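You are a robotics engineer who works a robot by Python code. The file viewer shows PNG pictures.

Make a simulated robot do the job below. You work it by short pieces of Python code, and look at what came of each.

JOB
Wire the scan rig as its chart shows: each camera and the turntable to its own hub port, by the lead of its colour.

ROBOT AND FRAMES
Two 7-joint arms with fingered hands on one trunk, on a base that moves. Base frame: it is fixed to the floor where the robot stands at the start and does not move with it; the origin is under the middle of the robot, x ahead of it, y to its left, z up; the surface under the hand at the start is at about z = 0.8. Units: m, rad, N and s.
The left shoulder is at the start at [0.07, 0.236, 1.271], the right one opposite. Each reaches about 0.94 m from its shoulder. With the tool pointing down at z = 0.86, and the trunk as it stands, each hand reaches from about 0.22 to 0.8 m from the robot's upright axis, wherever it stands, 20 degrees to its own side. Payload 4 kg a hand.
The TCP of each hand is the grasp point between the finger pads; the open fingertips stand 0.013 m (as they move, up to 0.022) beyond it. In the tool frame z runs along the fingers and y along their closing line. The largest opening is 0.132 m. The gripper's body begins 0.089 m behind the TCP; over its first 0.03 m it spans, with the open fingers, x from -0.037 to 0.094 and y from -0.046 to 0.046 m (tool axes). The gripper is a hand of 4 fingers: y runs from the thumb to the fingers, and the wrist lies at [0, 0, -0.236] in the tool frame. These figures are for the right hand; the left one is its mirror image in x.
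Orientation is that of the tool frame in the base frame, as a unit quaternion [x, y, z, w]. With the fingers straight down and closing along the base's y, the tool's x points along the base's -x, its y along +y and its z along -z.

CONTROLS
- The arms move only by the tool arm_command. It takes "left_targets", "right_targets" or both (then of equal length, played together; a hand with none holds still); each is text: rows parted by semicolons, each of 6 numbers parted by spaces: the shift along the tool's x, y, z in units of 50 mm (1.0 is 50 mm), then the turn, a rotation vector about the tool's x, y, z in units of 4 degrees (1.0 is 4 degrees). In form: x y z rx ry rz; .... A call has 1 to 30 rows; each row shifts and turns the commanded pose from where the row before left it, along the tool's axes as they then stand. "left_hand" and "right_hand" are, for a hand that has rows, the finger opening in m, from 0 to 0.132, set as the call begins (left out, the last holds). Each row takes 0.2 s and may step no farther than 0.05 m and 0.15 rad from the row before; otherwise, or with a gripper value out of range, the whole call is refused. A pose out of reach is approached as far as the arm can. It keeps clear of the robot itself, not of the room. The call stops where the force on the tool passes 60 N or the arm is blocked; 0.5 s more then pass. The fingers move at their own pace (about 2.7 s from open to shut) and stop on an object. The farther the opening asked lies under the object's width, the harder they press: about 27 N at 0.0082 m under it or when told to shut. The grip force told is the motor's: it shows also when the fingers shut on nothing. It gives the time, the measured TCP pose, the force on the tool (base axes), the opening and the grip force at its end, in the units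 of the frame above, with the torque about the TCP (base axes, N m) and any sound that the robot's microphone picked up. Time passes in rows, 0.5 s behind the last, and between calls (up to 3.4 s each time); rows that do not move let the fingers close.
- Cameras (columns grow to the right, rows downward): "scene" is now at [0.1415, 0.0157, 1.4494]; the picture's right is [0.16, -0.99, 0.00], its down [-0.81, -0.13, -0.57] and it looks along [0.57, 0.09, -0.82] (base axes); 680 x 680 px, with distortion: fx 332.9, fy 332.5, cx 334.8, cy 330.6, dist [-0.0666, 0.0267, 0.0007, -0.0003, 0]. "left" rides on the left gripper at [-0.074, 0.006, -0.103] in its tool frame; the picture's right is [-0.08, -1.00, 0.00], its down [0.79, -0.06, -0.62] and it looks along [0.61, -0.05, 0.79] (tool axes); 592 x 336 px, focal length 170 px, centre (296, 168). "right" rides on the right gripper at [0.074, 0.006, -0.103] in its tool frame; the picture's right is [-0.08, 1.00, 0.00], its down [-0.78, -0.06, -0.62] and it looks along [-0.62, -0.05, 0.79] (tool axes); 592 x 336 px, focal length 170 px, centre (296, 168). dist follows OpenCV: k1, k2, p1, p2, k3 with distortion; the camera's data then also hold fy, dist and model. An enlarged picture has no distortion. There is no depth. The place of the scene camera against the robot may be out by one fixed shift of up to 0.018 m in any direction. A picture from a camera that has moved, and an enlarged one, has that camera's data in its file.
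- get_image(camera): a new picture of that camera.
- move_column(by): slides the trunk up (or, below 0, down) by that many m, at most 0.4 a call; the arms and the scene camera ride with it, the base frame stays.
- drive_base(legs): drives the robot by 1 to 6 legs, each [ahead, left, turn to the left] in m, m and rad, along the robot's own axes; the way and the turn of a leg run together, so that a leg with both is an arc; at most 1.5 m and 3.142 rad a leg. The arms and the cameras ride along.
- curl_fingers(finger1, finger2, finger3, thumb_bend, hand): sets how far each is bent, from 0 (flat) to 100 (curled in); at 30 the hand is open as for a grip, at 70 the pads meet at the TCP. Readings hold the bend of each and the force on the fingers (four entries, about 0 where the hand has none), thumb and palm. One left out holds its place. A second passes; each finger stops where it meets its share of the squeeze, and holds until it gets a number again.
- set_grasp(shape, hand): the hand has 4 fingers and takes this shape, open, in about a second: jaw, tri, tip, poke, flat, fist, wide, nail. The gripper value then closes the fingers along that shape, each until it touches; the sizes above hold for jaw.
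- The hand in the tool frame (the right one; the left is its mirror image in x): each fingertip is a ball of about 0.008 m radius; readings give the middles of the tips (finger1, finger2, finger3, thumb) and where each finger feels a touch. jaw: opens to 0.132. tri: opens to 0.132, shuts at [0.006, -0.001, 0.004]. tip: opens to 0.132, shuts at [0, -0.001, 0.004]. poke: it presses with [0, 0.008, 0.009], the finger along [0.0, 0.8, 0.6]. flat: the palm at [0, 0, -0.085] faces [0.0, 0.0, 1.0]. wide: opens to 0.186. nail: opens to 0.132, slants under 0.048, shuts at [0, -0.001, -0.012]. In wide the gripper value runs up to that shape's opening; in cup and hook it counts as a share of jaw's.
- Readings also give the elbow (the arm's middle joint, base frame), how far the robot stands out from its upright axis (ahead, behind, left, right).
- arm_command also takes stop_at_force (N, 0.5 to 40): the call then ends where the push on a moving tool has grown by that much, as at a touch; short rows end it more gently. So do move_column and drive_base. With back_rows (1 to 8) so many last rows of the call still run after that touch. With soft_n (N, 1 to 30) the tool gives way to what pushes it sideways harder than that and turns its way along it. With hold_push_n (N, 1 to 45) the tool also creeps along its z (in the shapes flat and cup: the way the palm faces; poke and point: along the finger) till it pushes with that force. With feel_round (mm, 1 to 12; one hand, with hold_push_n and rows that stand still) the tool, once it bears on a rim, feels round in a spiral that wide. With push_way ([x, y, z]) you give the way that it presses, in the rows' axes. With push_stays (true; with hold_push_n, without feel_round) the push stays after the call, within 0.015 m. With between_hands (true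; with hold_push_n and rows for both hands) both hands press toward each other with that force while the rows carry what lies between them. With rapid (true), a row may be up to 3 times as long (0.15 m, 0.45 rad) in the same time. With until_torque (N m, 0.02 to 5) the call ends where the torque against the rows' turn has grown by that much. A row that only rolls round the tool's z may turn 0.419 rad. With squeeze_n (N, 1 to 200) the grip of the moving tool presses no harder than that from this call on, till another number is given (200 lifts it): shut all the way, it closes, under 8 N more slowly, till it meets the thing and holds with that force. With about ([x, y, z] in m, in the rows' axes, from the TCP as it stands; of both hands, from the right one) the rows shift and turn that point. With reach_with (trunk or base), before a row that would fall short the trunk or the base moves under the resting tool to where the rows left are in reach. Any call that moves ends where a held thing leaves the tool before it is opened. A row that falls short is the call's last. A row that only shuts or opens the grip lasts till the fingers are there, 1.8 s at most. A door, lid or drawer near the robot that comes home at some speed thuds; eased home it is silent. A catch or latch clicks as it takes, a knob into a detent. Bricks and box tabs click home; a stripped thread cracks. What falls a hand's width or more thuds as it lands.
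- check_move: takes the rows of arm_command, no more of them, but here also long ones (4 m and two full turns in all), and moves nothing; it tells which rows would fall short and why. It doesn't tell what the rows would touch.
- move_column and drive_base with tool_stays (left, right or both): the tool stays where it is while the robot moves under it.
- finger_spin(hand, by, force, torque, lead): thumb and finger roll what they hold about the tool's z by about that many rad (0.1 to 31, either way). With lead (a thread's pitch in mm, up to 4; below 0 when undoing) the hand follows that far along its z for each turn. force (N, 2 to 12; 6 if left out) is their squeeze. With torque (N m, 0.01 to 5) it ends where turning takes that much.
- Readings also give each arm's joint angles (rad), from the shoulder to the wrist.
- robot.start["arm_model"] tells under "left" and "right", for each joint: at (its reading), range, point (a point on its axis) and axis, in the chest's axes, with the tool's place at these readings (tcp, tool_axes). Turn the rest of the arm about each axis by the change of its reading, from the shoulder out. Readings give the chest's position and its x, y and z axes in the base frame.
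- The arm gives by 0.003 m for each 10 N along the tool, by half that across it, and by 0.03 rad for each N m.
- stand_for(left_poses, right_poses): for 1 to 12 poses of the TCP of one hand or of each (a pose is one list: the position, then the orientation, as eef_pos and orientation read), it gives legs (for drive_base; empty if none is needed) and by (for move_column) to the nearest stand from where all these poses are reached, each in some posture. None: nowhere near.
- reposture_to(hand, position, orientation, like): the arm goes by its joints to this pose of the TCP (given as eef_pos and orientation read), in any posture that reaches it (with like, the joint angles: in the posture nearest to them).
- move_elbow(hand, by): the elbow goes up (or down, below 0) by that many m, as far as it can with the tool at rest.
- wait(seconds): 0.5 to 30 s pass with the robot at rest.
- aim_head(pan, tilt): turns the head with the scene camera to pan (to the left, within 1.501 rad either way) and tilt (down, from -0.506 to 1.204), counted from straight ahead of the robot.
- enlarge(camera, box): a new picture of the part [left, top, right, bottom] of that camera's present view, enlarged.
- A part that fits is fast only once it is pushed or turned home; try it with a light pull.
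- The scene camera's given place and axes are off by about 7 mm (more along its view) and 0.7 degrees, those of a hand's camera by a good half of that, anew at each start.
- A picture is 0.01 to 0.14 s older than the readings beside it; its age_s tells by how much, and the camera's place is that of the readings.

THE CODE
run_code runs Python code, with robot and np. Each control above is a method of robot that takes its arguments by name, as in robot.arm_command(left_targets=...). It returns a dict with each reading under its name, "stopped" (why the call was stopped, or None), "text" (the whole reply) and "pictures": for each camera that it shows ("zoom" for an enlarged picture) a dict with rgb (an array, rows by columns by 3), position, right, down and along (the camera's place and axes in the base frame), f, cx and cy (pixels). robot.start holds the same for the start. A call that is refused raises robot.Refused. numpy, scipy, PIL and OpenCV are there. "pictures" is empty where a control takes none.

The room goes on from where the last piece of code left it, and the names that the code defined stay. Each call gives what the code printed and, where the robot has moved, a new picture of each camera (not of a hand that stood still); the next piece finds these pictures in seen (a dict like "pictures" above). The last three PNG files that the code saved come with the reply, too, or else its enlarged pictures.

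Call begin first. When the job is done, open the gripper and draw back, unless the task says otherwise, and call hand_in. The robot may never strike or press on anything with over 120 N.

Request:
begin()

```text
The code runs in /workdir/runs/start0.
time: 0.0
left_eef_pos: [0.4604, 0.3867, 1.0516]
left_orientation: [-0.001, 1.0, -0.001, -0.001]
left_wrist_force: [0.4, -0.3, 0.0]
left_wrist_torque: [0.03, 0.0, 0.0]
left_width: 0.1319
left_gripper_force: 0.0
left_shape: jaw
left_bend: [30.0, 30.0, 30.0, 30.0]
left_finger forces: [0.1, 0.0, 0.1, 0.1, 0.1, 0.0]
left_fingertips: [[-0.0225, 0.0734, 0.0048], [0.0004, 0.0751, 0.0053], [0.0228, 0.0736, 0.0057], [-0.0002, -0.0766, 0.0038]]
left_joint angles: [-0.468, 2.292, 0.337, 2.018, -1.058, 0.457, -2.279]
left_elbow: [0.2025, 0.4894, 1.47]
right_eef_pos: [0.5598, -0.0051, 1.0372]
right_orientation: [0.0, 1.0, -0.001, -0.001]
right_wrist_force: [-0.1, -0.3, 0.0]
right_wrist_torque: [0.04, 0.01, -0.02]
right_width: 0.1316
right_gripper_force: 0.1
right_shape: jaw
right_bend: [30.0, 30.0, 30.0, 30.0]
right_finger forces: [0.0, 0.0, 0.1, 0.0, 0.0, 0.1]
right_fingertips: [[0.0229, 0.0743, 0.0056], [0.0001, 0.0738, 0.0054], [-0.023, 0.0743, 0.0045], [0.0006, -0.0754, 0.0044]]
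right_joint angles: [1.874, 0.131, -1.78, 1.389, -1.461, 0.325, 1.244]
right_elbow: [0.4014, -0.2496, 1.3678]
trunk travel left (down, up): [-0.75, 0.19]
robot x, y, heading: [-0.0063, -0.0008, -0.003]
stands out: [0.609, 0.288, 0.577, 0.32]
chest position: [0.0042, 0.0028, 1.2695]
chest axes: [[1.0, 0.0, -0.0036], [0.0, 1.0, -0.0015], [0.0036, 0.0015, 1.0]]
head pan, tilt: [0.155, 0.956]
at 0 s; pictures: scene, right, left
```

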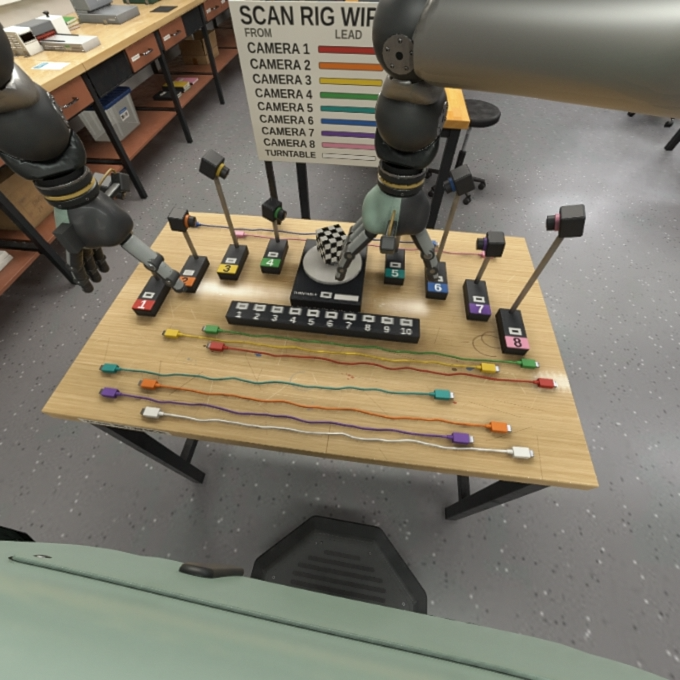

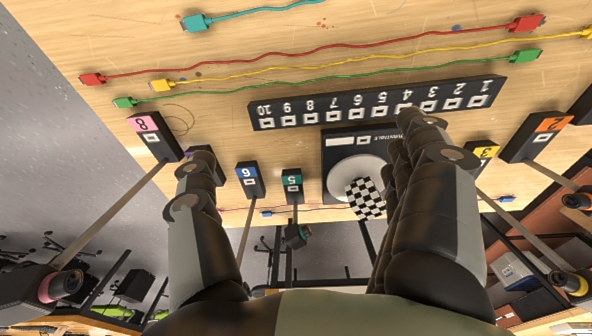

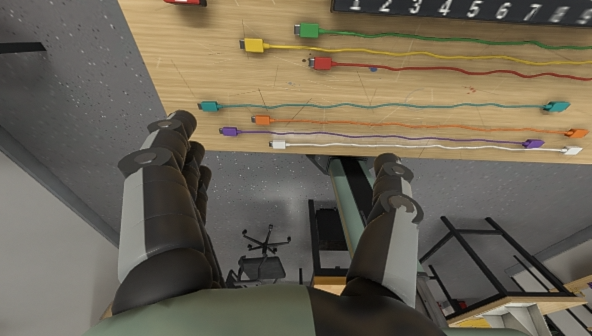

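```python
print(robot.start.keys())
for k,v in robot.start['pictures'].items():
    print(k,{a:(b if a!='rgb' else b.shape) for a,b in v.items()})
print(robot.start['arm_model'])
r=robot.enlarge(camera='scene',box=[220,0,480,200])
r=robot.enlarge(camera='scene',box=[120,140,360,380])
r=robot.enlarge(camera='scene',box=[350,140,600,390])
print(r['text'])
print({a:(b if a!='rgb' else b.shape) for a,b in r['pictures']['zoom'].items()})
```

```text
dict_keys(['stopped', 'text', 'time', 'left_eef_pos', 'left_orientation', 'left_wrist_force', 'left_wrist_torque', 'left_width', 'left_gripper_force', 'left_shape', 'left_bend', 'left_finger forces', 'left_fingertips', 'left_joint angles', 'left_elbow', 'right_eef_pos', 'right_orientation', 'right_wrist_force', 'right_wrist_torque', 'right_width', 'right_gripper_force', 'right_shape', 'right_bend', 'right_finger forces', 'right_fingertips', 'right_joint angles', 'right_elbow', 'trunk travel left (down, up)', 'robot x, y, heading', 'stands out', 'chest position', 'chest axes', 'head pan, tilt', 'pictures', 'arm_model'])
scene {'position': array([0.1415, 0.0157, 1.4494]), 'right': array([ 1.554e-01, -9.879e-01,  9.000e-04]), 'down': array([-0.8096, -0.1278, -0.5729]), 'along': array([ 0.5661,  0.0883, -0.8196]), 'f': 332.9, 'cx': 334.8, 'cy': 330.6, 'fy': 332.5, 'dist': array([-0.0666,  0.0267,  0.0007, -0.0003,  0.    ]), 'model': 'radial', 'age_s': 0.045, 'rgb': (680, 680, 3)}
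right {'position': array([4.8640e-01, 1.0000e-04, 1.1405e+00]), 'right': array([ 0.0777,  0.997 , -0.002 ]), 'down': array([ 0.7858, -0.0601,  0.6156]), 'along': array([ 0.6136, -0.0494, -0.788 ]), 'f': 170.0, 'cx': 296.0, 'cy': 168.0, 'age_s': 0.045, 'rgb': (336, 592, 3)}
left {'position': array([0.5356, 0.3919, 1.1532]), 'right': array([ 0.0775, -0.997 ,  0.0016]), 'down': array([-0.7834, -0.0599,  0.6187]), 'along': array([-0.6167, -0.0493, -0.7857]), 'f': 170.0, 'cx': 296.0, 'cy': 168.0, 'age_s': 0.035, 'rgb': (336, 592, 3)}
{'left': {'at': [-0.4681, 2.29197, 0.3365, 2.0169, -1.05767, 0.45693, -2.2787], 'range': [[-1.15192, 2.96706], [-0.40143, 2.56563], [-2.56563, 2.56563], [0.03491, 2.51327], [-1.46608, 1.46608], [-2.00713, 2.00713], [-3.00197, 3.00197]], 'point': [[0.0654, 0.1604, 0.0008], [0.0654, 0.2337, 0.0009], [0.0962, 0.3118, 0.0625], [0.1981, 0.4874, 0.2], [0.425, 0.36, 0.0915], [0.4518, 0.3826, 0.0213], [0.4521, 0.3827, -0.0337]], 'axis': [[0.0, -1.0, -0.0015], [0.894, 0.0007, -0.448], [-0.2958, -0.7502, -0.5914], [-0.0224, 0.6244, -0.7808], [-0.6789, -0.5828, -0.4465], [-0.6503, 0.7596, -0.0026], [-0.0062, -0.0019, 1.0]], 'slides': [False, False, False, False, False, False, False], 'tcp': [0.4533, 0.3831, -0.215], 'tool_axes': [[-1.0, -0.0001, -0.0062], [-0.0001, 1.0, 0.0019], [0.0062, 0.0019, -1.0]]}, 'right': {'at': [1.87536, 0.13142, -1.77971, 1.38858, -1.46102, 0.32463, 1.24355], 'range': [[-1.15192, 2.96706], [-0.40143, 2.56563], [-2.56563, 2.56563], [0.03491, 2.51327], [-1.46608, 1.46608], [-2.00713, 2.00713], [-3.00197, 3.00197]], 'point': [[0.0654, -0.1641, 0.0003], [0.0654, -0.2374, 0.0002], [0.1639, -0.2511, 0.0315], [0.3994, -0.2526, 0.0996], [0.5264, -0.0016, 0.0817], [0.5506, -0.0095, 0.0074], [0.5509, -0.0094, -0.0476]], 'axis': [[0.0, -1.0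, -0.0015], [0.3033, 0.0014, -0.9529], [0.9447, -0.1315, 0.3005], [-0.2708, 0.2043, 0.9407], [0.8955, -0.3052, 0.324], [0.3215, 0.9469, 0.0033], [0.0061, 0.0015, -1.0]], 'slides': [False, False, False, False, False, False, False], 'tcp': [0.5521, -0.0092, -0.2289], 'tool_axes': [[-1.0, 0.0001, -0.0061], [0.0001, 1.0, 0.0015], [0.0061, 0.0015, -1.0]]}}
2.60 times; it has an f, cx and cy of its own
{'position': array([0.1415, 0.0157, 1.4494]), 'right': array([ 1.554e-01, -9.879e-01,  9.000e-04]), 'down': array([-0.8096, -0.1278, -0.5729]), 'along': array([ 0.5661,  0.0883, -0.8196]), 'f': 865.0, 'cx': -39.7, 'cy': 519.2, 'age_s': 0.045, 'rgb': (680, 680, 3)}
at 0 s; pictures: 002_zoom.png, 003_zoom.png, 004_zoom.png
```

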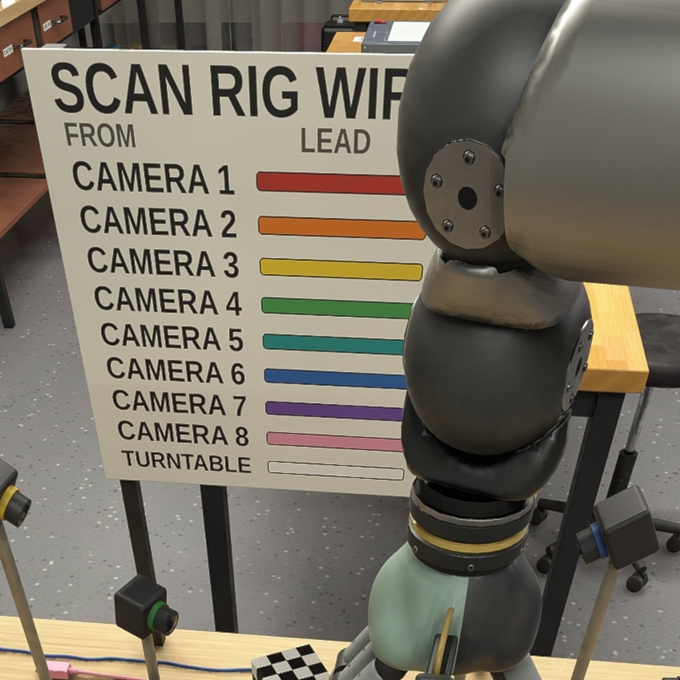

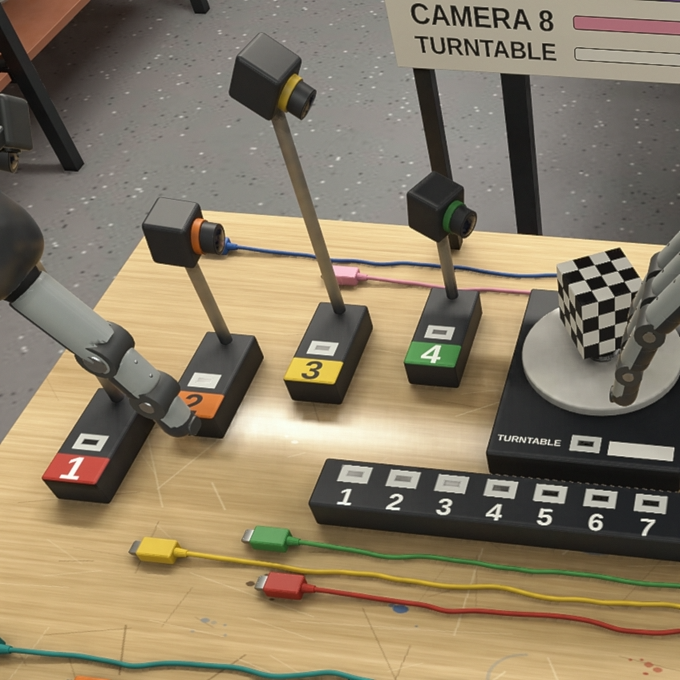

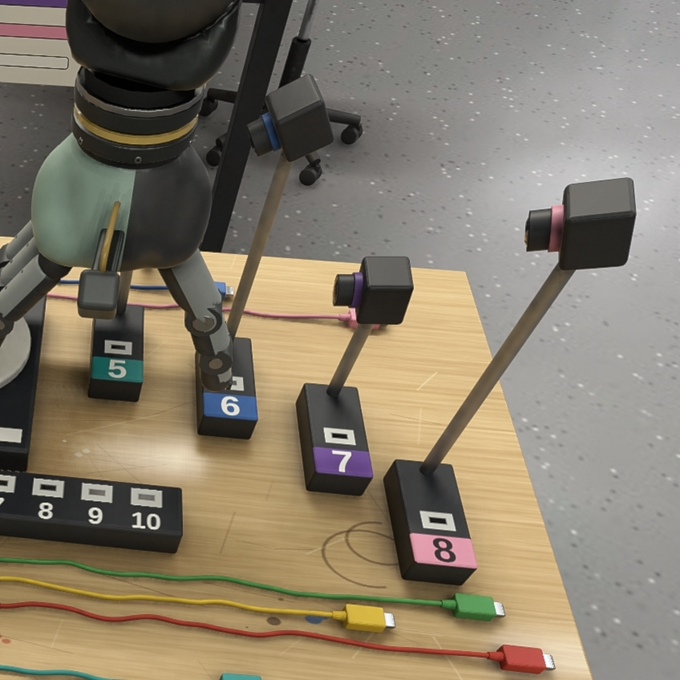

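```python
import numpy as np, cv2
from scipy.spatial.transform import Rotation as Rot
from PIL import Image
np.set_printoptions(precision=4,suppress=True,linewidth=160)
S={'r':robot.start}
def upd(r):
    if 'left_eef_pos' in r or 'right_eef_pos' in r:
        d=dict(S['r']); d.update({k:v for k,v in r.items() if k!='pictures'}); S['r']=d
    return r
def pose(h):
    r=S['r']; return np.array(r[h+'_eef_pos'],float), Rot.from_quat(r[h+'_orientation'])
def rows_between(p0,R0,p1,R1,step=0.04,astep=0.13,nmin=1):
    d=np.array(p1)-p0; rv=(R0.inv()*R1).as_rotvec()
    n=max(nmin,int(np.ceil(np.linalg.norm(d)/step)),int(np.ceil(np.linalg.norm(rv)/astep)))
    rows=[];R=R0
    for i in range(n):
        s=R.inv().apply(d/n)/0.05; t=rv/n/np.radians(4)
        rows.append(np.r_[s,t]); R=R*Rot.from_rotvec(rv/n)
    return rows
def fmt(rows): return '; '.join(' '.join('%.5f'%x for x in r) for r in rows)
def brief(r,h):
    print(h,'t',r.get('time'),'stop',r.get('stopped'),'p',r.get(h+'_eef_pos'),'q',r.get(h+'_orientation'),'F',r.get(h+'_wrist_force'),'w',r.get(h+'_width'),'g',r.get(h+'_gripper_force'))
def goto(h,p,R=None,w=None,step=0.04,astep=0.13,quiet=False,**kw):
    p0,R0=pose(h)
    if R is None: R=R0
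    rows=rows_between(p0,R0,p,R,step,astep)
    for i in range(0,len(rows),30):
        a={h+'_targets':fmt(rows[i:i+30])}
        if w is not None: a[h+'_hand']=w
        r=upd(robot.arm_command(**a,**kw))
        if r['stopped']: break
    if not quiet or r['stopped']: brief(r,h)
    return r
DOWN=Rot.from_quat([0,1,0,0])
r=goto('right',[0.52,-0.02,1.15],DOWN)
r=goto('right',[0.35,-0.35,1.15],DOWN)
print(r['text'])
```

```text
right t 1.9 stop None p [0.5175, -0.0225, 1.1518] q [0.0, 1.0, 0.001, 0.001] F [-0.3, -0.4, 0.2] w 0.1316 g 0.1
right t 4.5 stop None p [0.3571, -0.34, 1.1482] q [-0.001, 1.0, -0.001, -0.003] F [0.4, 1.2, -0.3] w 0.1316 g 0.0
time: 4.5
left_eef_pos: [0.4622, 0.3857, 1.0504]
left_orientation: [-0.001, 1.0, -0.001, -0.002]
left_wrist_force: [-0.3, -0.8, 0.3]
left_wrist_torque: [0.04, -0.02, -0.01]
left_width: 0.1319
left_gripper_force: 0.1
left_shape: jaw
left_bend: [30.0, 30.0, 30.0, 30.0]
left_finger forces: [0.1, 0.0, 0.0, 0.1, 0.1, 0.0]
left_fingertips: [[-0.0225, 0.0734, 0.0048], [0.0004, 0.0751, 0.0053], [0.0228, 0.0736, 0.0057], [-0.0002, -0.0766, 0.0038]]
left_joint angles: [-0.475, 2.295, 0.337, 2.009, -1.056, 0.461, -2.283]
left_elbow: [0.2051, 0.4865, 1.4703]
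right_eef_pos: [0.3571, -0.34, 1.1482]
right_orientation: [-0.001, 1.0, -0.001, -0.003]
right_wrist_force: [0.4, 1.2, -0.3]
right_wrist_torque: [-0.01, -0.01, 0.04]
right_width: 0.1316
right_gripper_force: 0.0
right_shape: jaw
right_bend: [30.0, 30.0, 30.0, 30.0]
right_finger forces: [0.0, 0.1, 0.1, 0.0, 0.1, 0.0]
right_fingertips: [[0.0229, 0.0743, 0.0056], [0.0001, 0.0738, 0.0054], [-0.023, 0.0743, 0.0045], [0.0006, -0.0754, 0.0044]]
right_joint angles: [2.965, 1.044, -2.524, 2.328, -1.466, 0.644, 1.004]
right_elbow: [0.1276, -0.5246, 1.4518]
right hand out of reach, approached as far as the arm can: row 10 (row 10: joint 1, 3, 5 at its end (1 is at the shoulder); short by 0.014 m and 0.0 rad)
right joints allow a turn about the tool's z of: [1.92, -4.014]
trunk travel left (down, up): [-0.75, 0.19]
robot x, y, heading: [-0.0063, -0.0008, -0.003]
stands out: [0.562, 0.288, 0.574, 0.607]
chest position: [0.004, 0.0012, 1.2706]
chest axes: [[1.0, 0.0, -0.0031], [0.0, 1.0, -0.0004], [0.0031, 0.0004, 1.0]]
head pan, tilt: [0.155, 0.956]
at 5 s; pictures: scene, right
```

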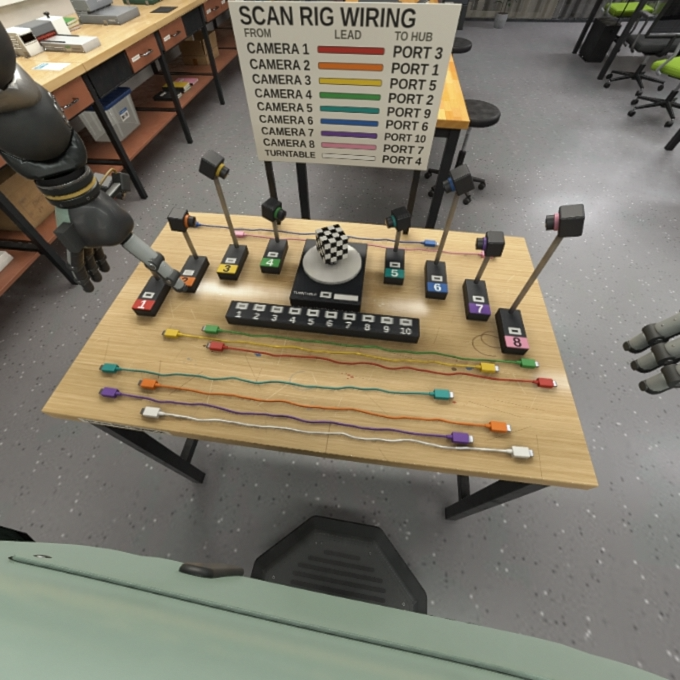

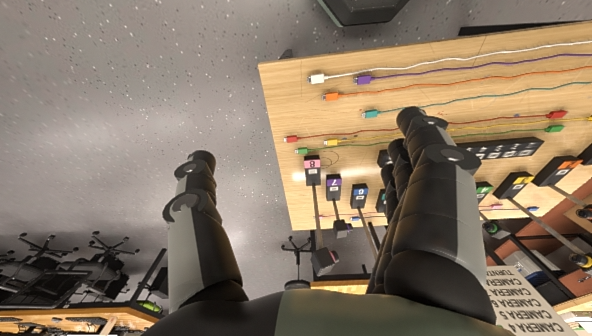

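```python
r=goto('left',[0.46,0.386,1.13],DOWN)
r=goto('left',[0.42,0.52,1.13],DOWN)
print(r['text'])
r=robot.enlarge(camera='scene',box=[220,0,480,180])
r=robot.enlarge(camera='scene',box=[90,140,360,410])
r=robot.enlarge(camera='scene',box=[340,160,610,430])
```

```text
left t 5.4 stop None p [0.4585, 0.3858, 1.1323] q [-0.001, 1.0, 0.0, 0.0] F [-0.5, 0.4, -0.2] w 0.1319 g 0.0
left t 6.7 stop None p [0.4199, 0.5223, 1.1278] q [0.0, 1.0, -0.002, 0.002] F [-0.1, -0.2, 0.1] w 0.1319 g 0.0
time: 6.7
left_eef_pos: [0.4199, 0.5223, 1.1278]
left_orientation: [0.0, 1.0, -0.002, 0.002]
left_wrist_force: [-0.1, -0.2, 0.1]
left_wrist_torque: [-0.03, -0.02, 0.01]
left_width: 0.1319
left_gripper_force: 0.0
left_shape: jaw
left_bend: [30.0, 30.0, 30.0, 30.0]
left_finger forces: [0.0, 0.0, 0.1, 0.0, 0.1, 0.0]
left_fingertips: [[-0.0225, 0.0734, 0.0048], [0.0004, 0.0751, 0.0053], [0.0228, 0.0736, 0.0057], [-0.0002, -0.0766, 0.0038]]
left_joint angles: [-0.101, 2.264, -0.028, 1.817, -1.22, 0.627, -2.752]
left_elbow: [0.1223, 0.5032, 1.4897]
right_eef_pos: [0.3558, -0.3393, 1.1476]
right_orientation: [-0.001, 1.0, -0.002, -0.002]
right_wrist_force: [0.6, 0.0, -1.2]
right_wrist_torque: [0.05, -0.01, 0.01]
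right_width: 0.1316
right_gripper_force: 0.1
right_shape: jaw
right_bend: [30.0, 30.0, 30.0, 30.0]
right_finger forces: [0.0, 0.0, 0.0, 0.1, 0.1, 0.1]
right_fingertips: [[0.0229, 0.0743, 0.0056], [0.0001, 0.0738, 0.0054], [-0.023, 0.0743, 0.0045], [0.0006, -0.0754, 0.0044]]
right_joint angles: [2.962, 1.044, -2.524, 2.328, -1.464, 0.641, 1.005]
right_elbow: [0.13, -0.5297, 1.453]
left joints allow a turn about the tool's z of: [0.349, -5.76]
trunk travel left (down, up): [-0.75, 0.19]
robot x, y, heading: [-0.0063, -0.0008, -0.003]
stands out: [0.519, 0.288, 0.605, 0.606]
chest position: [0.0022, 0.0014, 1.2711]
chest axes: [[1.0, -0.0001, -0.0018], [0.0001, 1.0, -0.0011], [0.0018, 0.0011, 1.0]]
head pan, tilt: [0.155, 0.956]
at 7 s; pictures: scene, left, 010_zoom.png, 011_zoom.png, 012_zoom.png
```

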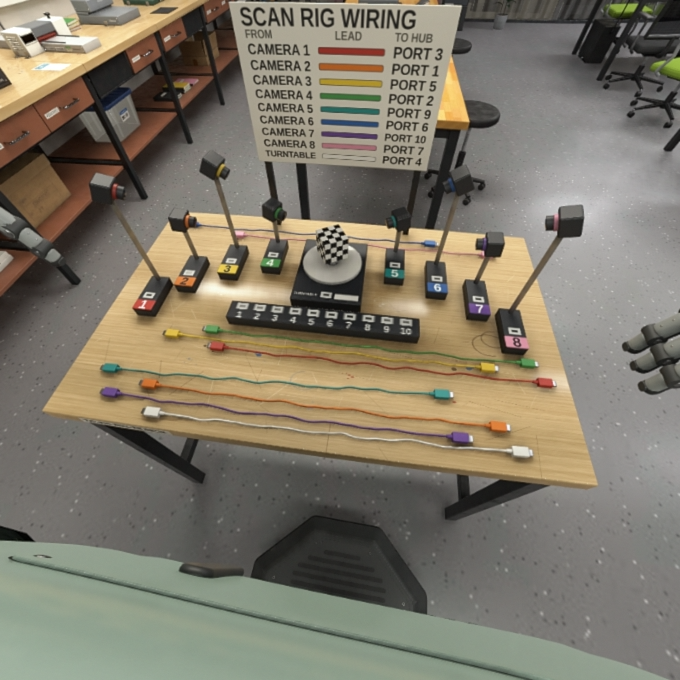

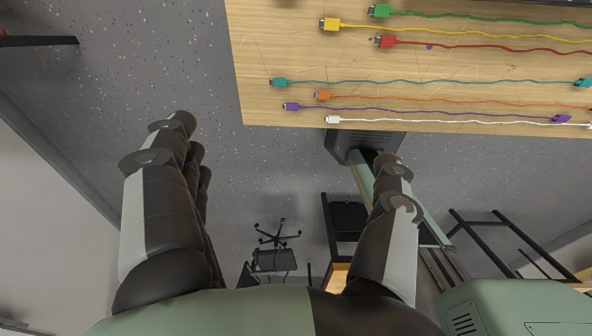

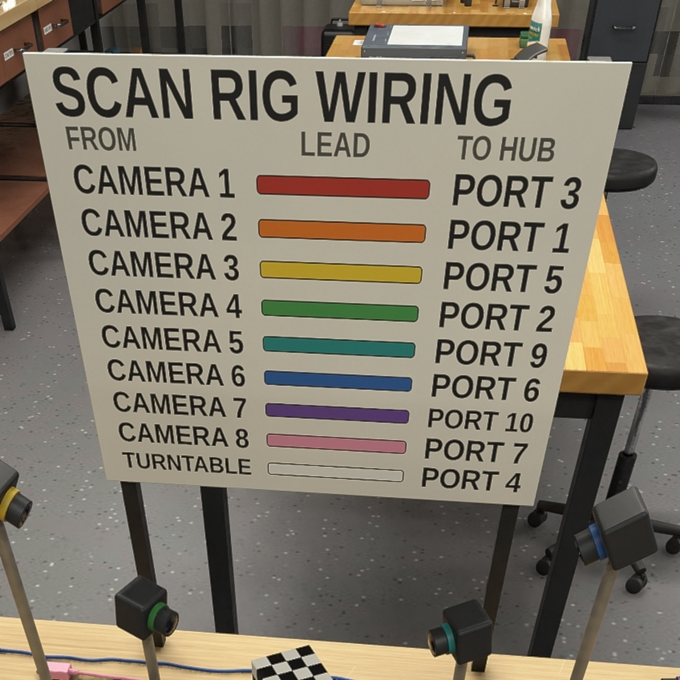

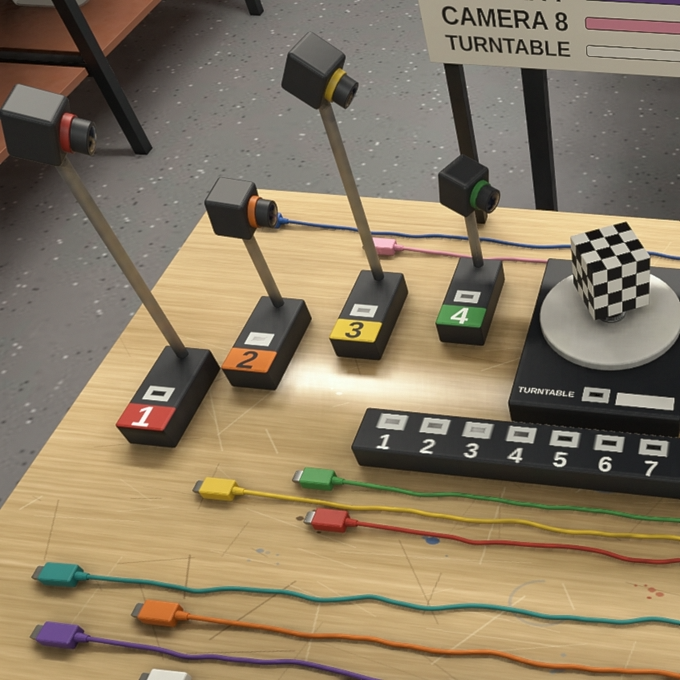

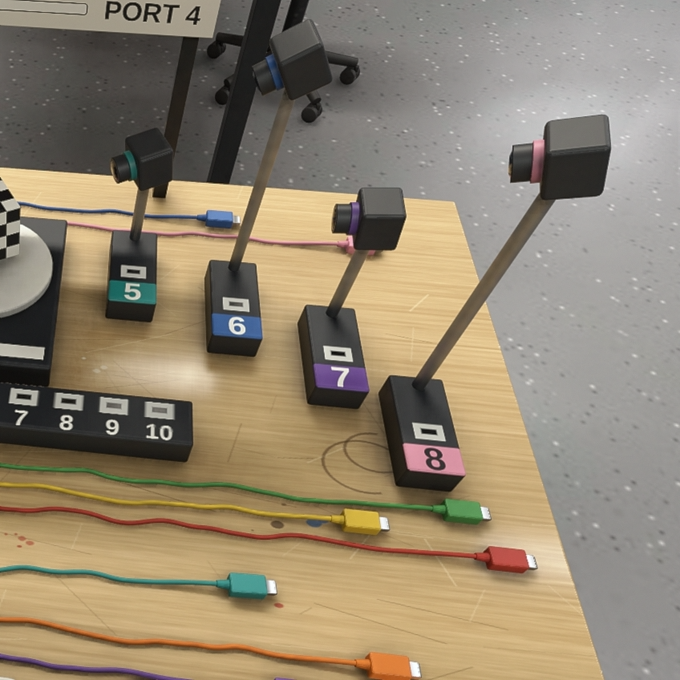

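```python
def ray(c,u,v):
    if 'dist' in c and c.get('dist') is not None:
        K=np.array([[c['f'],0,c['cx']],[0,c.get('fy',c['f']),c['cy']],[0,0,1]])
        x,y=cv2.undistortPoints(np.array([[[u,v]]],float),K,np.array(c['dist']))[0,0]
    else: x,y=(u-c['cx'])/c['f'],(v-c['cy'])/c['f']
    d=c['right']*x+c['down']*y+c['along']
    return np.array(c['position']),d/np.linalg.norm(d)
def onz(c,u,v,z):
    o,d=ray(c,u,v); return o+d*(z-o[2])/d[2]
def proj(c,P):
    P=np.atleast_2d(P)-c['position']
    X=np.c_[P@c['right'],P@c['down'],P@c['along']]
    if 'dist' in c and c.get('dist') is not None:
        K=np.array([[c['f'],0,c['cx']],[0,c.get('fy',c['f']),c['cy']],[0,0,1]])
        return cv2.projectPoints(X,np.zeros(3),np.zeros(3),K,np.array(c['dist']))[0][:,0]
    return np.c_[X[:,0]/X[:,2]*c['f']+c['cx'],X[:,1]/X[:,2]*c['f']+c['cy']]
def tri(obs):
    A=np.zeros((3,3));b=np.zeros(3)
    for c,u,v in obs:
        o,d=ray(c,u,v);M=np.eye(3)-np.outer(d,d);A+=M;b+=M@o
    P=np.linalg.solve(A,b)
    return P,[proj(c,P)[0]-[u,v] for c,u,v in obs]
def zoom(cam,box): return robot.enlarge(camera=cam,box=[int(b) for b in box])['pictures']['zoom']
Z1=zoom('scene',[220,270,330,380])
Z2=zoom('scene',[320,270,430,380])
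Z3=zoom('scene',[450,370,560,480])
sc0=seen['scene']
for n,(u,v) in dict(tl=(173,208),tr=(525,237),bl=(42,410),br=(598,486)).items(): print(n,onz(sc0,u,v,0.8))
```

```text
tl [0.9977 0.6928 0.8   ]
tr [ 1.0283 -0.4367  0.8   ]
bl [0.2914 0.664  0.8   ]
br [ 0.3185 -0.4508  0.8   ]
at 7 s; pictures: 014_zoom.png, 015_zoom.png, 016_zoom.png
```

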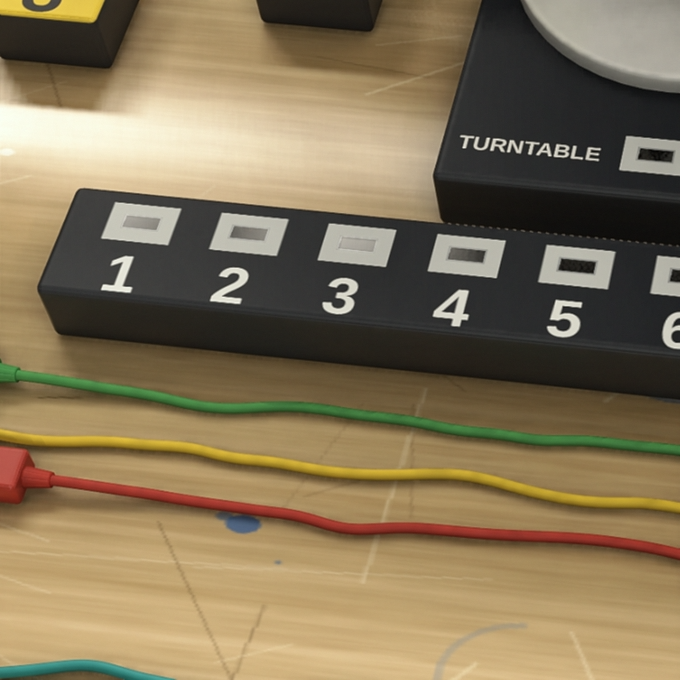

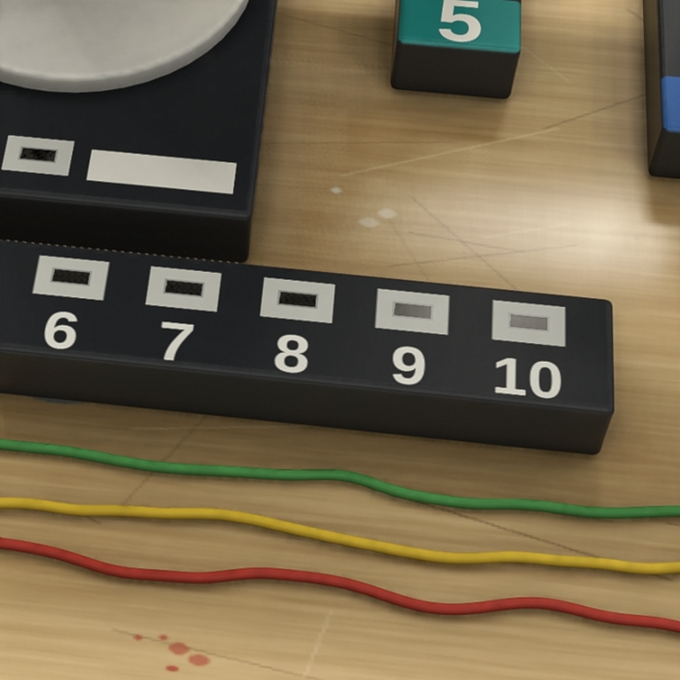

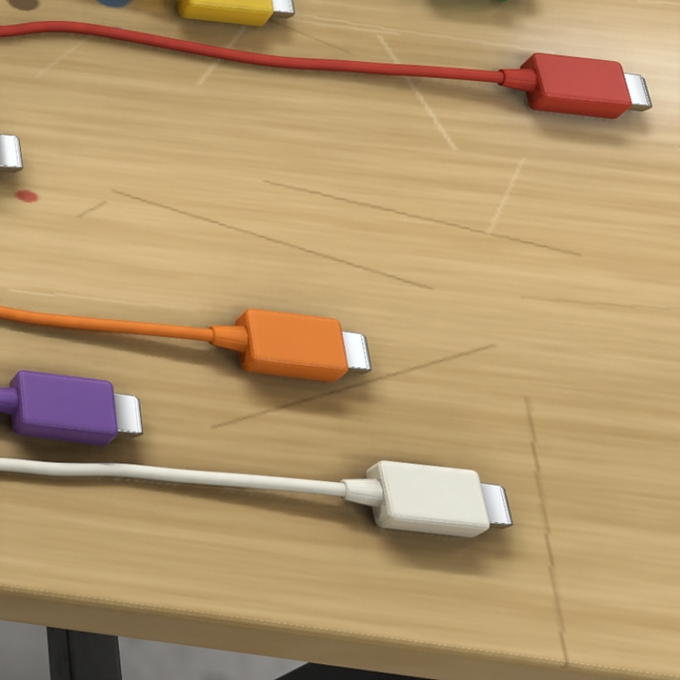

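```python
for i,(u,v) in enumerate([(141,222),(249,233),(357,244),(466,255),(577,266)]): print(i+1,onz(Z1,u,v,0.83))
for i,(u,v) in enumerate([(71,277),(184,288),(298,299),(412,311),(528,322)]): print(i+6,onz(Z2,u,v,0.83))
print('hub corner', onz(Z2,612,411,0.83),onz(Z2,600,452,0.8), onz(Z2,610,300,0.83))
print('port', [onz(Z2,u,v,0.83) for u,v in [(280,292),(317,295),(316,307),(279,304)]])
print('port frame', [onz(Z2,u,v,0.83) for u,v in [(262,277),(335,284),(333,323),(260,315)]])
print('white', [onz(Z3,u,v,0.812) for u,v in [(381,461),(480,469),(490,527),(388,519)]])
print('tongue', [onz(Z3,u,v,0.808) for u,v in [(480,484),(503,486),(512,524),(488,523)]])
print('relief', [onz(Z3,u,v,0.806) for u,v in [(344,489),(381,492)]])
for n,(u,v) in dict(c1=(148,296),c2=(190,274),c3=(233,263),c4=(274,257),c5=(395,267),c6=(437,280),c7=(477,299),c8=(514,331),tt=(325,295)).items(): print(n,onz(sc0,u,v,0.83))
for n,a,b in [('green',(211,328),(528,363)),('yellow',(172,333),(488,368)),('red',(216,346),(545,383)),('teal',(108,368),(442,394)),('orange',(149,383),(498,427)),('purple',(109,392),(461,438)),('white',(151,411),(521,452)),('blue',(190,221),(429,243)),('pink',(240,234),(487,254))]:
    print(n,onz(sc0,*a,0.808),onz(sc0,*b,0.808))
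import time
```

```text
1 [0.6066 0.3141 0.83  ]
2 [0.6078 0.2706 0.83  ]
3 [0.6091 0.2275 0.83  ]
4 [0.6104 0.1843 0.83  ]
5 [0.6118 0.1407 0.83  ]
6 [0.6131 0.097  0.83  ]
7 [0.6146 0.0535 0.83  ]
8 [0.6161 0.0098 0.83  ]
9 [ 0.6172 -0.0335  0.83  ]
10 [ 0.6188 -0.0772  0.83  ]
hub corner [ 0.5827 -0.109   0.83  ] [ 0.5845 -0.1107  0.8   ] [ 0.6342 -0.1077  0.83  ]
port [array([0.6184, 0.017 , 0.83  ]), array([0.6191, 0.0029, 0.83  ]), array([0.6134, 0.0027, 0.83  ]), array([0.6126, 0.0168, 0.83  ])]
port frame [array([0.6245, 0.0245, 0.83  ]), array([ 0.6255, -0.0035,  0.83  ]), array([ 0.6068, -0.0043,  0.83  ]), array([0.6063, 0.0233, 0.83  ])]
white [array([ 0.3674, -0.2948,  0.812 ]), array([ 0.3697, -0.3258,  0.812 ]), array([ 0.3516, -0.3257,  0.812 ]), array([ 0.3491, -0.2942,  0.812 ])]
tongue [array([ 0.3663, -0.3271,  0.808 ]), array([ 0.3668, -0.3343,  0.808 ]), array([ 0.3549, -0.3349,  0.808 ]), array([ 0.3541, -0.3274,  0.808 ])]
relief [array([ 0.3585, -0.2845,  0.806 ]), array([ 0.3594, -0.2962,  0.806 ])]
c1 [0.6009 0.5612 0.83  ]
c2 [0.6893 0.4858 0.83  ]
c3 [0.7455 0.3863 0.83  ]
c4 [0.7845 0.283  0.83  ]
c5 [ 0.797  -0.0431  0.83  ]
c6 [ 0.7673 -0.1527  0.83  ]
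c7 [ 0.7183 -0.2503  0.83  ]
c8 [ 0.6328 -0.3282  0.83  ]
tt [0.6711 0.1227 0.83  ]
green [0.5456 0.3781 0.808 ] [ 0.5641 -0.359   0.808 ]
yellow [0.5171 0.466  0.808 ] [ 0.5372 -0.2663  0.808 ]
red [0.4989 0.3478 0.808 ] [ 0.5182 -0.388   0.808 ]
teal [0.4042 0.57   0.808 ] [ 0.4588 -0.1626  0.808 ]
orange [0.3851 0.4594 0.808 ] [ 0.4031 -0.273   0.808 ]
purple [0.3508 0.5362 0.808 ] [ 0.3701 -0.1977  0.808 ]
white [0.3264 0.4256 0.808 ] [ 0.3591 -0.312   0.808 ]
blue [0.9293 0.599  0.808 ] [ 0.9374 -0.1392  0.808 ]
pink [0.8902 0.4206 0.808 ] [ 0.9182 -0.3052  0.808 ]
at 7 s; pictures: none, as the robot has not moved
```

```python
def Rins(h,phi,yaw=0):
    # hand points forward/down, camera on the robot's side (low side)
    s,c=np.sin(phi),np.cos(phi)
    z=np.array([s,0,-c]); cam=np.array([-c,0,-s])
    x=cam if h=='right' else -cam
    return Rot.from_euler('z',yaw)*Rot.from_matrix(np.c_[x,np.cross(z,x),z])
r=goto('right',[0.42,-0.2,1.05],Rins('right',np.radians(30)))
r=upd(robot.set_grasp(shape='tip',hand='right'))
print(r['right_fingertips'],r['right_bend'],r['right_width'])
r=upd(robot.arm_command(right_targets='0 0 0 0 0 0',right_hand=0.03))
r=upd(robot.wait(seconds=1))
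print(r['text'])
```

```text
right t 8.2 stop None p [0.3843, -0.2807, 1.1074] q [0.001, 0.994, 0.0, 0.109] F [0.2, 0.4, 0.0] w 0.1316 g 0.0
[[0.0232, 0.101, -0.011], [0.0001, 0.0738, 0.0054], [-0.0224, 0.1009, -0.011], [-0.0001, -0.0766, 0.0036]] [2.0, 30.0, 2.0, 27.0] 0.1317
time: 13.6
left_eef_pos: [0.4193, 0.5227, 1.1293]
left_orientation: [0.0, 1.0, -0.001, 0.001]
left_wrist_force: [-0.5, 0.7, 0.6]
left_mean force: [-0.33, -0.17, 0.02]
left_wrist_torque: [0.01, -0.01, 0.02]
left_width: 0.1319
left_gripper_force: 0.0
left_shape: jaw
left_bend: [30.0, 30.0, 30.0, 30.0]
left_finger forces: [0.0, 0.0, 0.0, 0.0, 0.0, 0.0]
left_fingertips: [[-0.0225, 0.0734, 0.0048], [0.0004, 0.0751, 0.0053], [0.0228, 0.0736, 0.0057], [-0.0002, -0.0766, 0.0038]]
left_joint angles: [-0.101, 2.264, -0.028, 1.819, -1.22, 0.625, -2.751]
left_elbow: [0.1223, 0.5032, 1.4897]
right_eef_pos: [0.3854, -0.281, 1.1064]
right_orientation: [0.001, 0.994, 0.0, 0.109]
right_wrist_force: [0.6, 0.4, 1.2]
right_mean force: [0.04, -0.14, 0.01]
right_wrist_torque: [0.0, -0.02, 0.03]
right_width: 0.0309
right_gripper_force: 0.1
right_shape: tip
right_bend: [2.0, 61.0, 2.0, 61.0]
right_finger forces: [0.0, 0.0, 0.1, 0.1, 0.0, 0.0]
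right_fingertips: [[0.0238, 0.1005, -0.0099], [-0.0006, 0.0229, 0.0047], [-0.0226, 0.1011, -0.0102], [0.0003, -0.0253, 0.0043]]
right_joint angles: [2.506, 1.124, -2.025, 2.515, -1.452, 0.335, 1.342]
right_elbow: [0.1852, -0.5357, 1.402]
trunk travel left (down, up): [-0.75, 0.19]
robot x, y, heading: [-0.0063, -0.0008, -0.003]
stands out: [0.519, 0.288, 0.605, 0.608]
chest position: [0.0017, 0.0012, 1.2698]
chest axes: [[1.0, 0.0, -0.0023], [0.0, 1.0, -0.0004], [0.0023, 0.0004, 1.0]]
head pan, tilt: [0.155, 0.956]
at 14 s; pictures: scene, right
```

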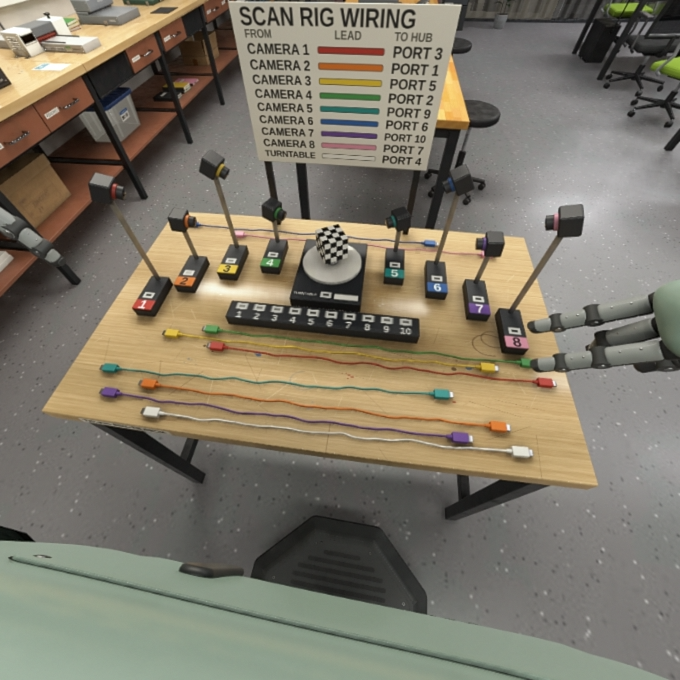

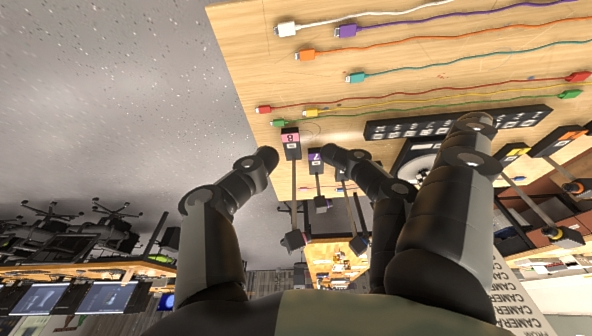

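```python
from scipy.optimize import least_squares
AM=robot.start['arm_model']
def fk(h,q,full=False):
    m=AM[h]; R=np.eye(3); t=np.zeros(3); pts=[];axs=[]
    for i in range(7):
        a=np.array(m['axis'][i]);a=a/np.linalg.norm(a);p=np.array(m['point'][i])
        pts.append(R@p+t);axs.append(R@a)
        Ri=cv2.Rodrigues(a*(q[i]-m['at'][i]))[0]
        t=R@(p-Ri@p)+t; R=R@Ri
    P=R@np.array(m['tcp'])+t; Rt=R@np.array(m['tool_axes']).T
    return (P,Rt,np.array(pts),np.array(axs)) if full else (P,Rt)
def chest():
    r=S['r']; return np.array(r['chest position']),np.array(r['chest axes']).T
for h in ['left','right']:
    c,A=chest(); P,Rt=fk(h,S['r'][h+'_joint angles']); print(c+A@P,S['r'][h+'_eef_pos'],Rot.from_matrix(A@Rt).as_quat())
def ik(h,p,R,q0,c=None,A=None,reg=0.02,iters=80):
    if c is None: c,A=chest()
    if A is None: A=np.eye(3)
    pt=A.T@(np.array(p)-c); Rt=A.T@R.as_matrix()
    rg=np.array(AM[h]['range']); mid=rg.mean(1); half=(rg[:,1]-rg[:,0])/2
    q=np.array(q0,float)
    for it in range(iters):
        P,Rm,pts,axs=fk(h,q,True)
        e=np.r_[pt-P,0.3*cv2.Rodrigues(Rt@Rm.T)[0][:,0]]
        J=np.r_[np.cross(axs,P-pts).T,0.3*axs.T]
        Jp=J.T@np.linalg.inv(J@J.T+1e-4*np.eye(6))
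        u=(q-mid)/half
        dq=Jp@e+(np.eye(7)-Jp@J)@(-u**5*reg*10)
        n=np.abs(dq).max()
        if n>0.3: dq*=0.3/n
        q=np.clip(q+dq,rg[:,0],rg[:,1])
    P,Rm,pts,axs=fk(h,q,True)
    err=np.linalg.norm(pt-P)+0.3*np.linalg.norm(cv2.Rodrigues(Rt@Rm.T)[0])
    marg=np.min(np.minimum(q-rg[:,0],rg[:,1]-q))
    return q,err,marg,c+pts@A.T
rng=np.random.default_rng(0)
def iks(h,p,R,c=None,A=None,n=12):
    rg=np.array(AM[h]['range']);out=[]
    for i in range(n):
        q,e,m,pts=ik(h,p,R,rng.uniform(rg[:,0],rg[:,1])*0.8,c,A)
        if e<0.003 and not any(np.abs(q-o[0]).max()<0.3 for o in out): out.append((q,m,pts))
    return sorted(out,key=lambda o:-o[1])
def Rpick(h,theta,yaw):
    # fingers point down and toward heading yaw (the tongue's way); camera on the upper side
    s,c=np.sin(theta),np.cos(theta)
    z=np.array([s,0,-c]); cam=np.array([c,0,s])
    x=cam if h=='right' else -cam
    return Rot.from_euler('z',yaw)*Rot.from_matrix(np.c_[x,np.cross(z,x),z])
for cz in [1.27,1.42]:
  c=np.array([0,0,cz])
  print('chest',cz)
  for nm,p,R in [('ins hub',[0.61,0.0,0.85],Rins('right',np.radians(35))),('ins hub1',[0.61,0.3,0.85],Rins('right',np.radians(35))),('ins c5',[0.79,-0.04,0.85],Rins('right',np.radians(35))),
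    ('pick L',[0.4,0.45,0.81],Rpick('right',np.radians(55),np.pi/2)),('pick L0',[0.4,0.15,0.81],Rpick('right',np.radians(55),np.pi/2)),('pick R',[0.4,-0.3,0.81],Rpick('right',np.radians(55),-np.pi/2))]:
    print(nm)
    for q,m,pts in iks('right',p,R,c,np.eye(3))[:3]: print('   ',q.round(2),round(m,2),'elbow',pts[3].round(2))
```

```text
[0.4143 0.5206 1.1297] [0.4193, 0.5227, 1.1293] [0.     1.     0.0004 0.0027]
[ 0.3795 -0.2813  1.1076] [0.3854, -0.281, 1.1064] [0.0002 0.9939 0.0005 0.1101]
chest 1.27
ins hub
    [ 0.46  0.13 -0.88  1.65  0.29 -1.45 -0.97] 0.53 elbow [ 0.24 -0.26  0.97]
    [ 0.44  0.07 -0.9   1.62  0.65 -1.43 -1.32] 0.47 elbow [ 0.23 -0.24  0.96]
    [ 1.25  0.23 -1.62  1.53 -1.18 -0.88  1.13] 0.29 elbow [ 0.39 -0.29  1.16]
ins hub1
ins c5
    [ 1.13  0.08 -1.17  0.77 -0.74 -0.77  0.11] 0.48 elbow [ 0.39 -0.24  1.13]
    [ 0.99  0.06 -0.89  0.83 -0.59 -0.95 -0.23] 0.46 elbow [ 0.37 -0.23  1.1 ]
pick L
pick L0
    [ 0.69  0.45 -1.32  1.7  -0.64 -0.15  2.26] 0.74 elbow [ 0.28 -0.36  1.02]
    [ 0.44  0.34 -0.95  1.67 -0.9  -0.27  2.08] 0.57 elbow [ 0.23 -0.33  0.98]
pick R
chest 1.42
ins hub
    [ 0.82  0.23 -1.47  1.25 -0.44 -1.    0.28] 0.63 elbow [ 0.32 -0.28  1.19]
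    [ 0.62  0.21 -1.22  1.27 -0.18 -1.07 -0.18] 0.61 elbow [ 0.28 -0.28  1.15]
    [ 0.45  0.14 -1.02  1.27  0.13 -1.08 -0.66] 0.54 elbow [ 0.23 -0.26  1.12]
ins hub1
ins c5
pick L
pick L0
    [ 0.37  0.2  -0.98  1.14 -0.75 -0.07  1.66] 0.6 elbow [ 0.21 -0.28  1.1 ]
pick R
    [ 0.34  0.39 -1.08  1.32 -0.24 -1.95 -2.03] 0.06 elbow [ 0.19 -0.34  1.11]
at 14 s; pictures: none, as the robot has not moved
```

```python
feet=[(155,277),(195,257),(237,246),(278,240),(396,251),(436,262),(476,282),(511,310)]
heads=[(103,188),(178,221),(212,163),(272,208),(401,218),(460,179),(494,243),(571,221)]
POST=[]
for i,(f,hh) in enumerate(zip(feet,heads)):
    P=onz(sc0,*f,0.83); o,d=ray(sc0,*hh)
    t=np.dot(P[:2]-o[:2],d[:2])/np.dot(d[:2],d[:2]); H=o+t*d
    POST.append((P[0],P[1],H[2])); print(i+1,P,H)
def notes(r):
    for l in r['text'].split('\n'):
        if not any(l.startswith(k) for k in ('left_','right_','time:','trunk travel','robot x','stands out','chest','head pan')) and 'joints allow' not in l: print('  >>',l)
def brief(r,h):
    print(h,'t',r.get('time'),'stop',r.get('stopped'),'p',r.get(h+'_eef_pos'),'F',r.get(h+'_wrist_force'),'w',r.get(h+'_width'),'g',r.get(h+'_gripper_force'),'q',np.round(r.get(h+'_joint angles'),2)); notes(r)
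r=upd(robot.move_column(by=0.15)); brief(r,'right')
p=[0.45,-0.15,1.2];R=Rins('right',np.radians(35))
for q,m,pts in iks('right',p,R)[:5]: print('   ',q.round(2),round(m,2),'elbow',pts[3].round(2))
p=[0.5,-0.1,1.1]
for q,m,pts in iks('right',p,R)[:5]: print('   ',q.round(2),round(m,2),'elbow',pts[3].round(2))
```

```text
1 [0.6655 0.5745 0.83  ] [0.6682 0.5719 1.0841]
2 [0.753  0.4988 0.83  ] [0.7516 0.5006 0.9492]
3 [0.8129 0.3981 0.83  ] [0.8126 0.3987 1.0705]
4 [0.8546 0.2903 0.83  ] [0.8541 0.2917 0.9354]
5 [ 0.8605 -0.0428  0.83  ] [ 0.8608 -0.0396  0.9376]
6 [ 0.8346 -0.1518  0.83  ] [ 0.836  -0.1458  1.0682]
7 [ 0.777  -0.2532  0.83  ] [ 0.7779 -0.2512  0.9574]
8 [ 0.6962 -0.3306  0.83  ] [ 0.6965 -0.3302  1.0882]
right t 16.0 stop None p [0.3854, -0.2792, 1.2565] F [0.0, 0.7, 0.2] w 0.0309 g 0.0 q [ 2.5   1.13 -2.01  2.51 -1.46  0.34  1.34]
    [ 1.88  0.37 -2.09  2.25 -1.24 -0.61  1.85] 0.23 elbow [ 0.39 -0.33  1.5 ]
    [ 0.16  0.23 -0.52  2.29 -0.17 -1.79 -0.85] 0.21 elbow [ 0.15 -0.3   1.08]
    [ 0.39  0.47 -0.89  2.29  0.47 -1.81 -1.06] 0.2 elbow [ 0.21 -0.37  1.13]
at 16 s; pictures: scene, right, left
```

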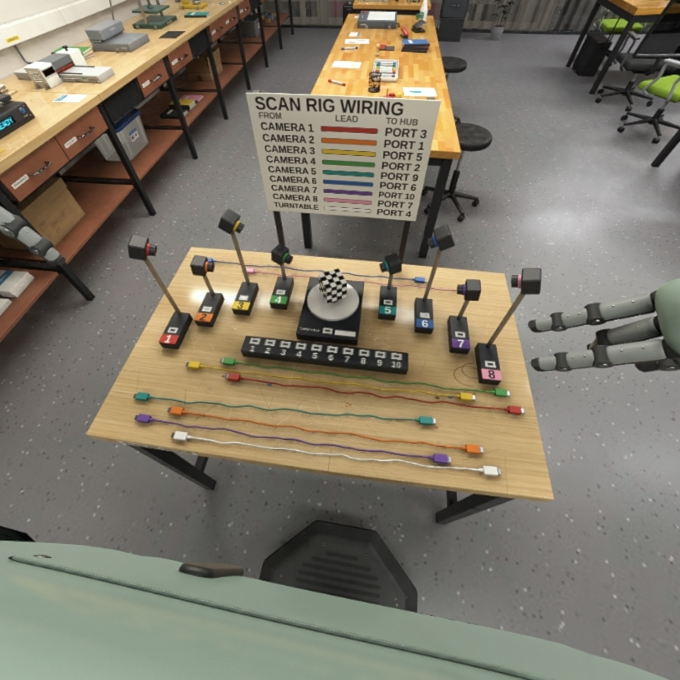

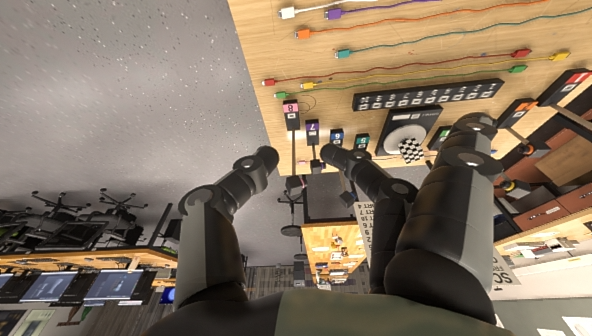

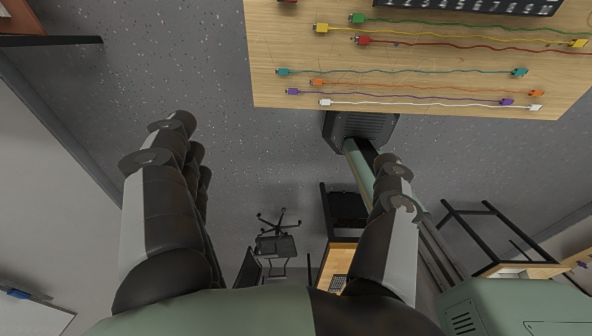

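```python
p=[0.43,-0.2,1.17];R=Rins('right',np.radians(40))
q,e,m,pts=ik('right',p,R,[0.3,0.3,-0.8,2.1,0,-1.5,-0.6]);print(q,e,m,pts[3])
r=upd(robot.reposture_to(hand='right',position=p,orientation=list(R.as_quat()),like=list(q))); brief(r,'right')
p=[0.43,0.25,1.17];R=Rins('left',np.radians(40))
for q,m,pts in iks('left',p,R,n=20)[:5]: print('   ',q.round(2),round(m,2),'elbow',pts[3].round(2))
```

```text
[-0.0319  0.469  -0.3649  2.5133  0.2661 -1.8673 -1.245 ] 0.12655377610143337 0.0 [ 0.0877 -0.3821  1.1017]
Traceback (most recent call last):
  File "code9", line 4, in <module>
    r=upd(robot.reposture_to(hand='right',position=p,orientation=list(R.as_quat()),like=list(q))); brief(r,'right')
          ~~~~~~~~~~~~~~~~~~^^^^^^^^^^^^^^^^^^^^^^^^^^^^^^^^^^^^^^^^^^^^^^^^^^^^^^^^^^^^^^^^^^^^
Refused: it found no way there; nothing moved
at 16 s; pictures: scene
```

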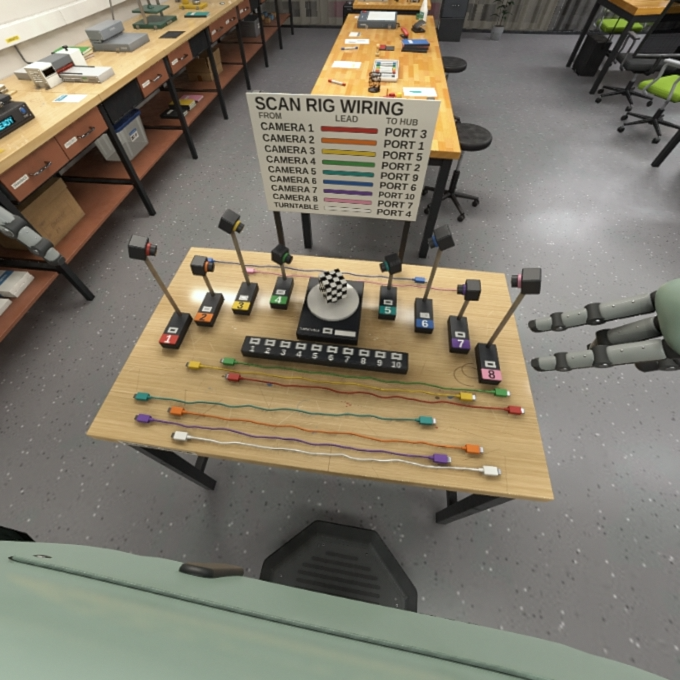

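```python
r=upd(robot.drive_base(legs=[[-0.15,0,0]])); brief(r,'right'); print(r['robot x, y, heading'],r['chest position'])
p=[0.42,-0.2,1.1];R=Rins('right',np.radians(45))
q,e,m,pts=ik('right',p,R,[0.3,0.3,-0.8,2.1,0,-1.5,-0.6]);print(q,e,m,pts[3])
if e<0.003:
    r=upd(robot.reposture_to(hand='right',position=p,orientation=list(R.as_quat()),like=list(q))); brief(r,'right')
p=[0.42,0.25,1.1];R=Rins('left',np.radians(45))
for q,m,pts in iks('left',p,R,n=20)[:5]: print('   ',q.round(2),round(m,2),'elbow',pts[3].round(2))
```

```text
right t 18.0 stop None p [0.234, -0.2803, 1.258] F [-0.6, -1.1, -0.2] w 0.0309 g 0.1 q [ 2.5   1.12 -2.01  2.51 -1.46  0.34  1.34]
[-0.1502, 0.0004, -0.0] [-0.1483, 0.0006, 1.4183]
[ 0.0369  0.177  -0.1678  2.22   -0.1183 -1.4572 -1.211 ] 5.879565485452262e-05 0.29329519300996854 [-0.0382 -0.2924  1.0771]
right t 23.9 stop None p [0.4204, -0.1997, 1.0991] F [-0.4, 0.2, -0.3] w 0.0309 g 0.1 q [ 0.02  0.17 -0.15  2.24 -0.13 -1.46 -1.22]
    [ 1.07  1.08 -1.27  2.2  -1.01 -0.91  0.74] 0.32 elbow [0.09 0.53 1.34]
    [ 0.01 -0.04 -0.    2.23  0.27 -1.45 -1.87] 0.29 elbow [-0.05  0.22  1.07]
    [ 0.01 -0.09  0.11  2.23 -0.12 -1.45 -1.59] 0.28 elbow [-0.05  0.21  1.07]
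    [ 0.05 -0.13  0.24  2.22 -0.58 -1.45 -1.26] 0.27 elbow [-0.03  0.2   1.07]
    [-1.03  2.39  0.53  2.22 -0.51 -0.77  1.1 ] 0.12 elbow [0.16 0.46 1.53]
at 24 s; pictures: scene, right, left
```

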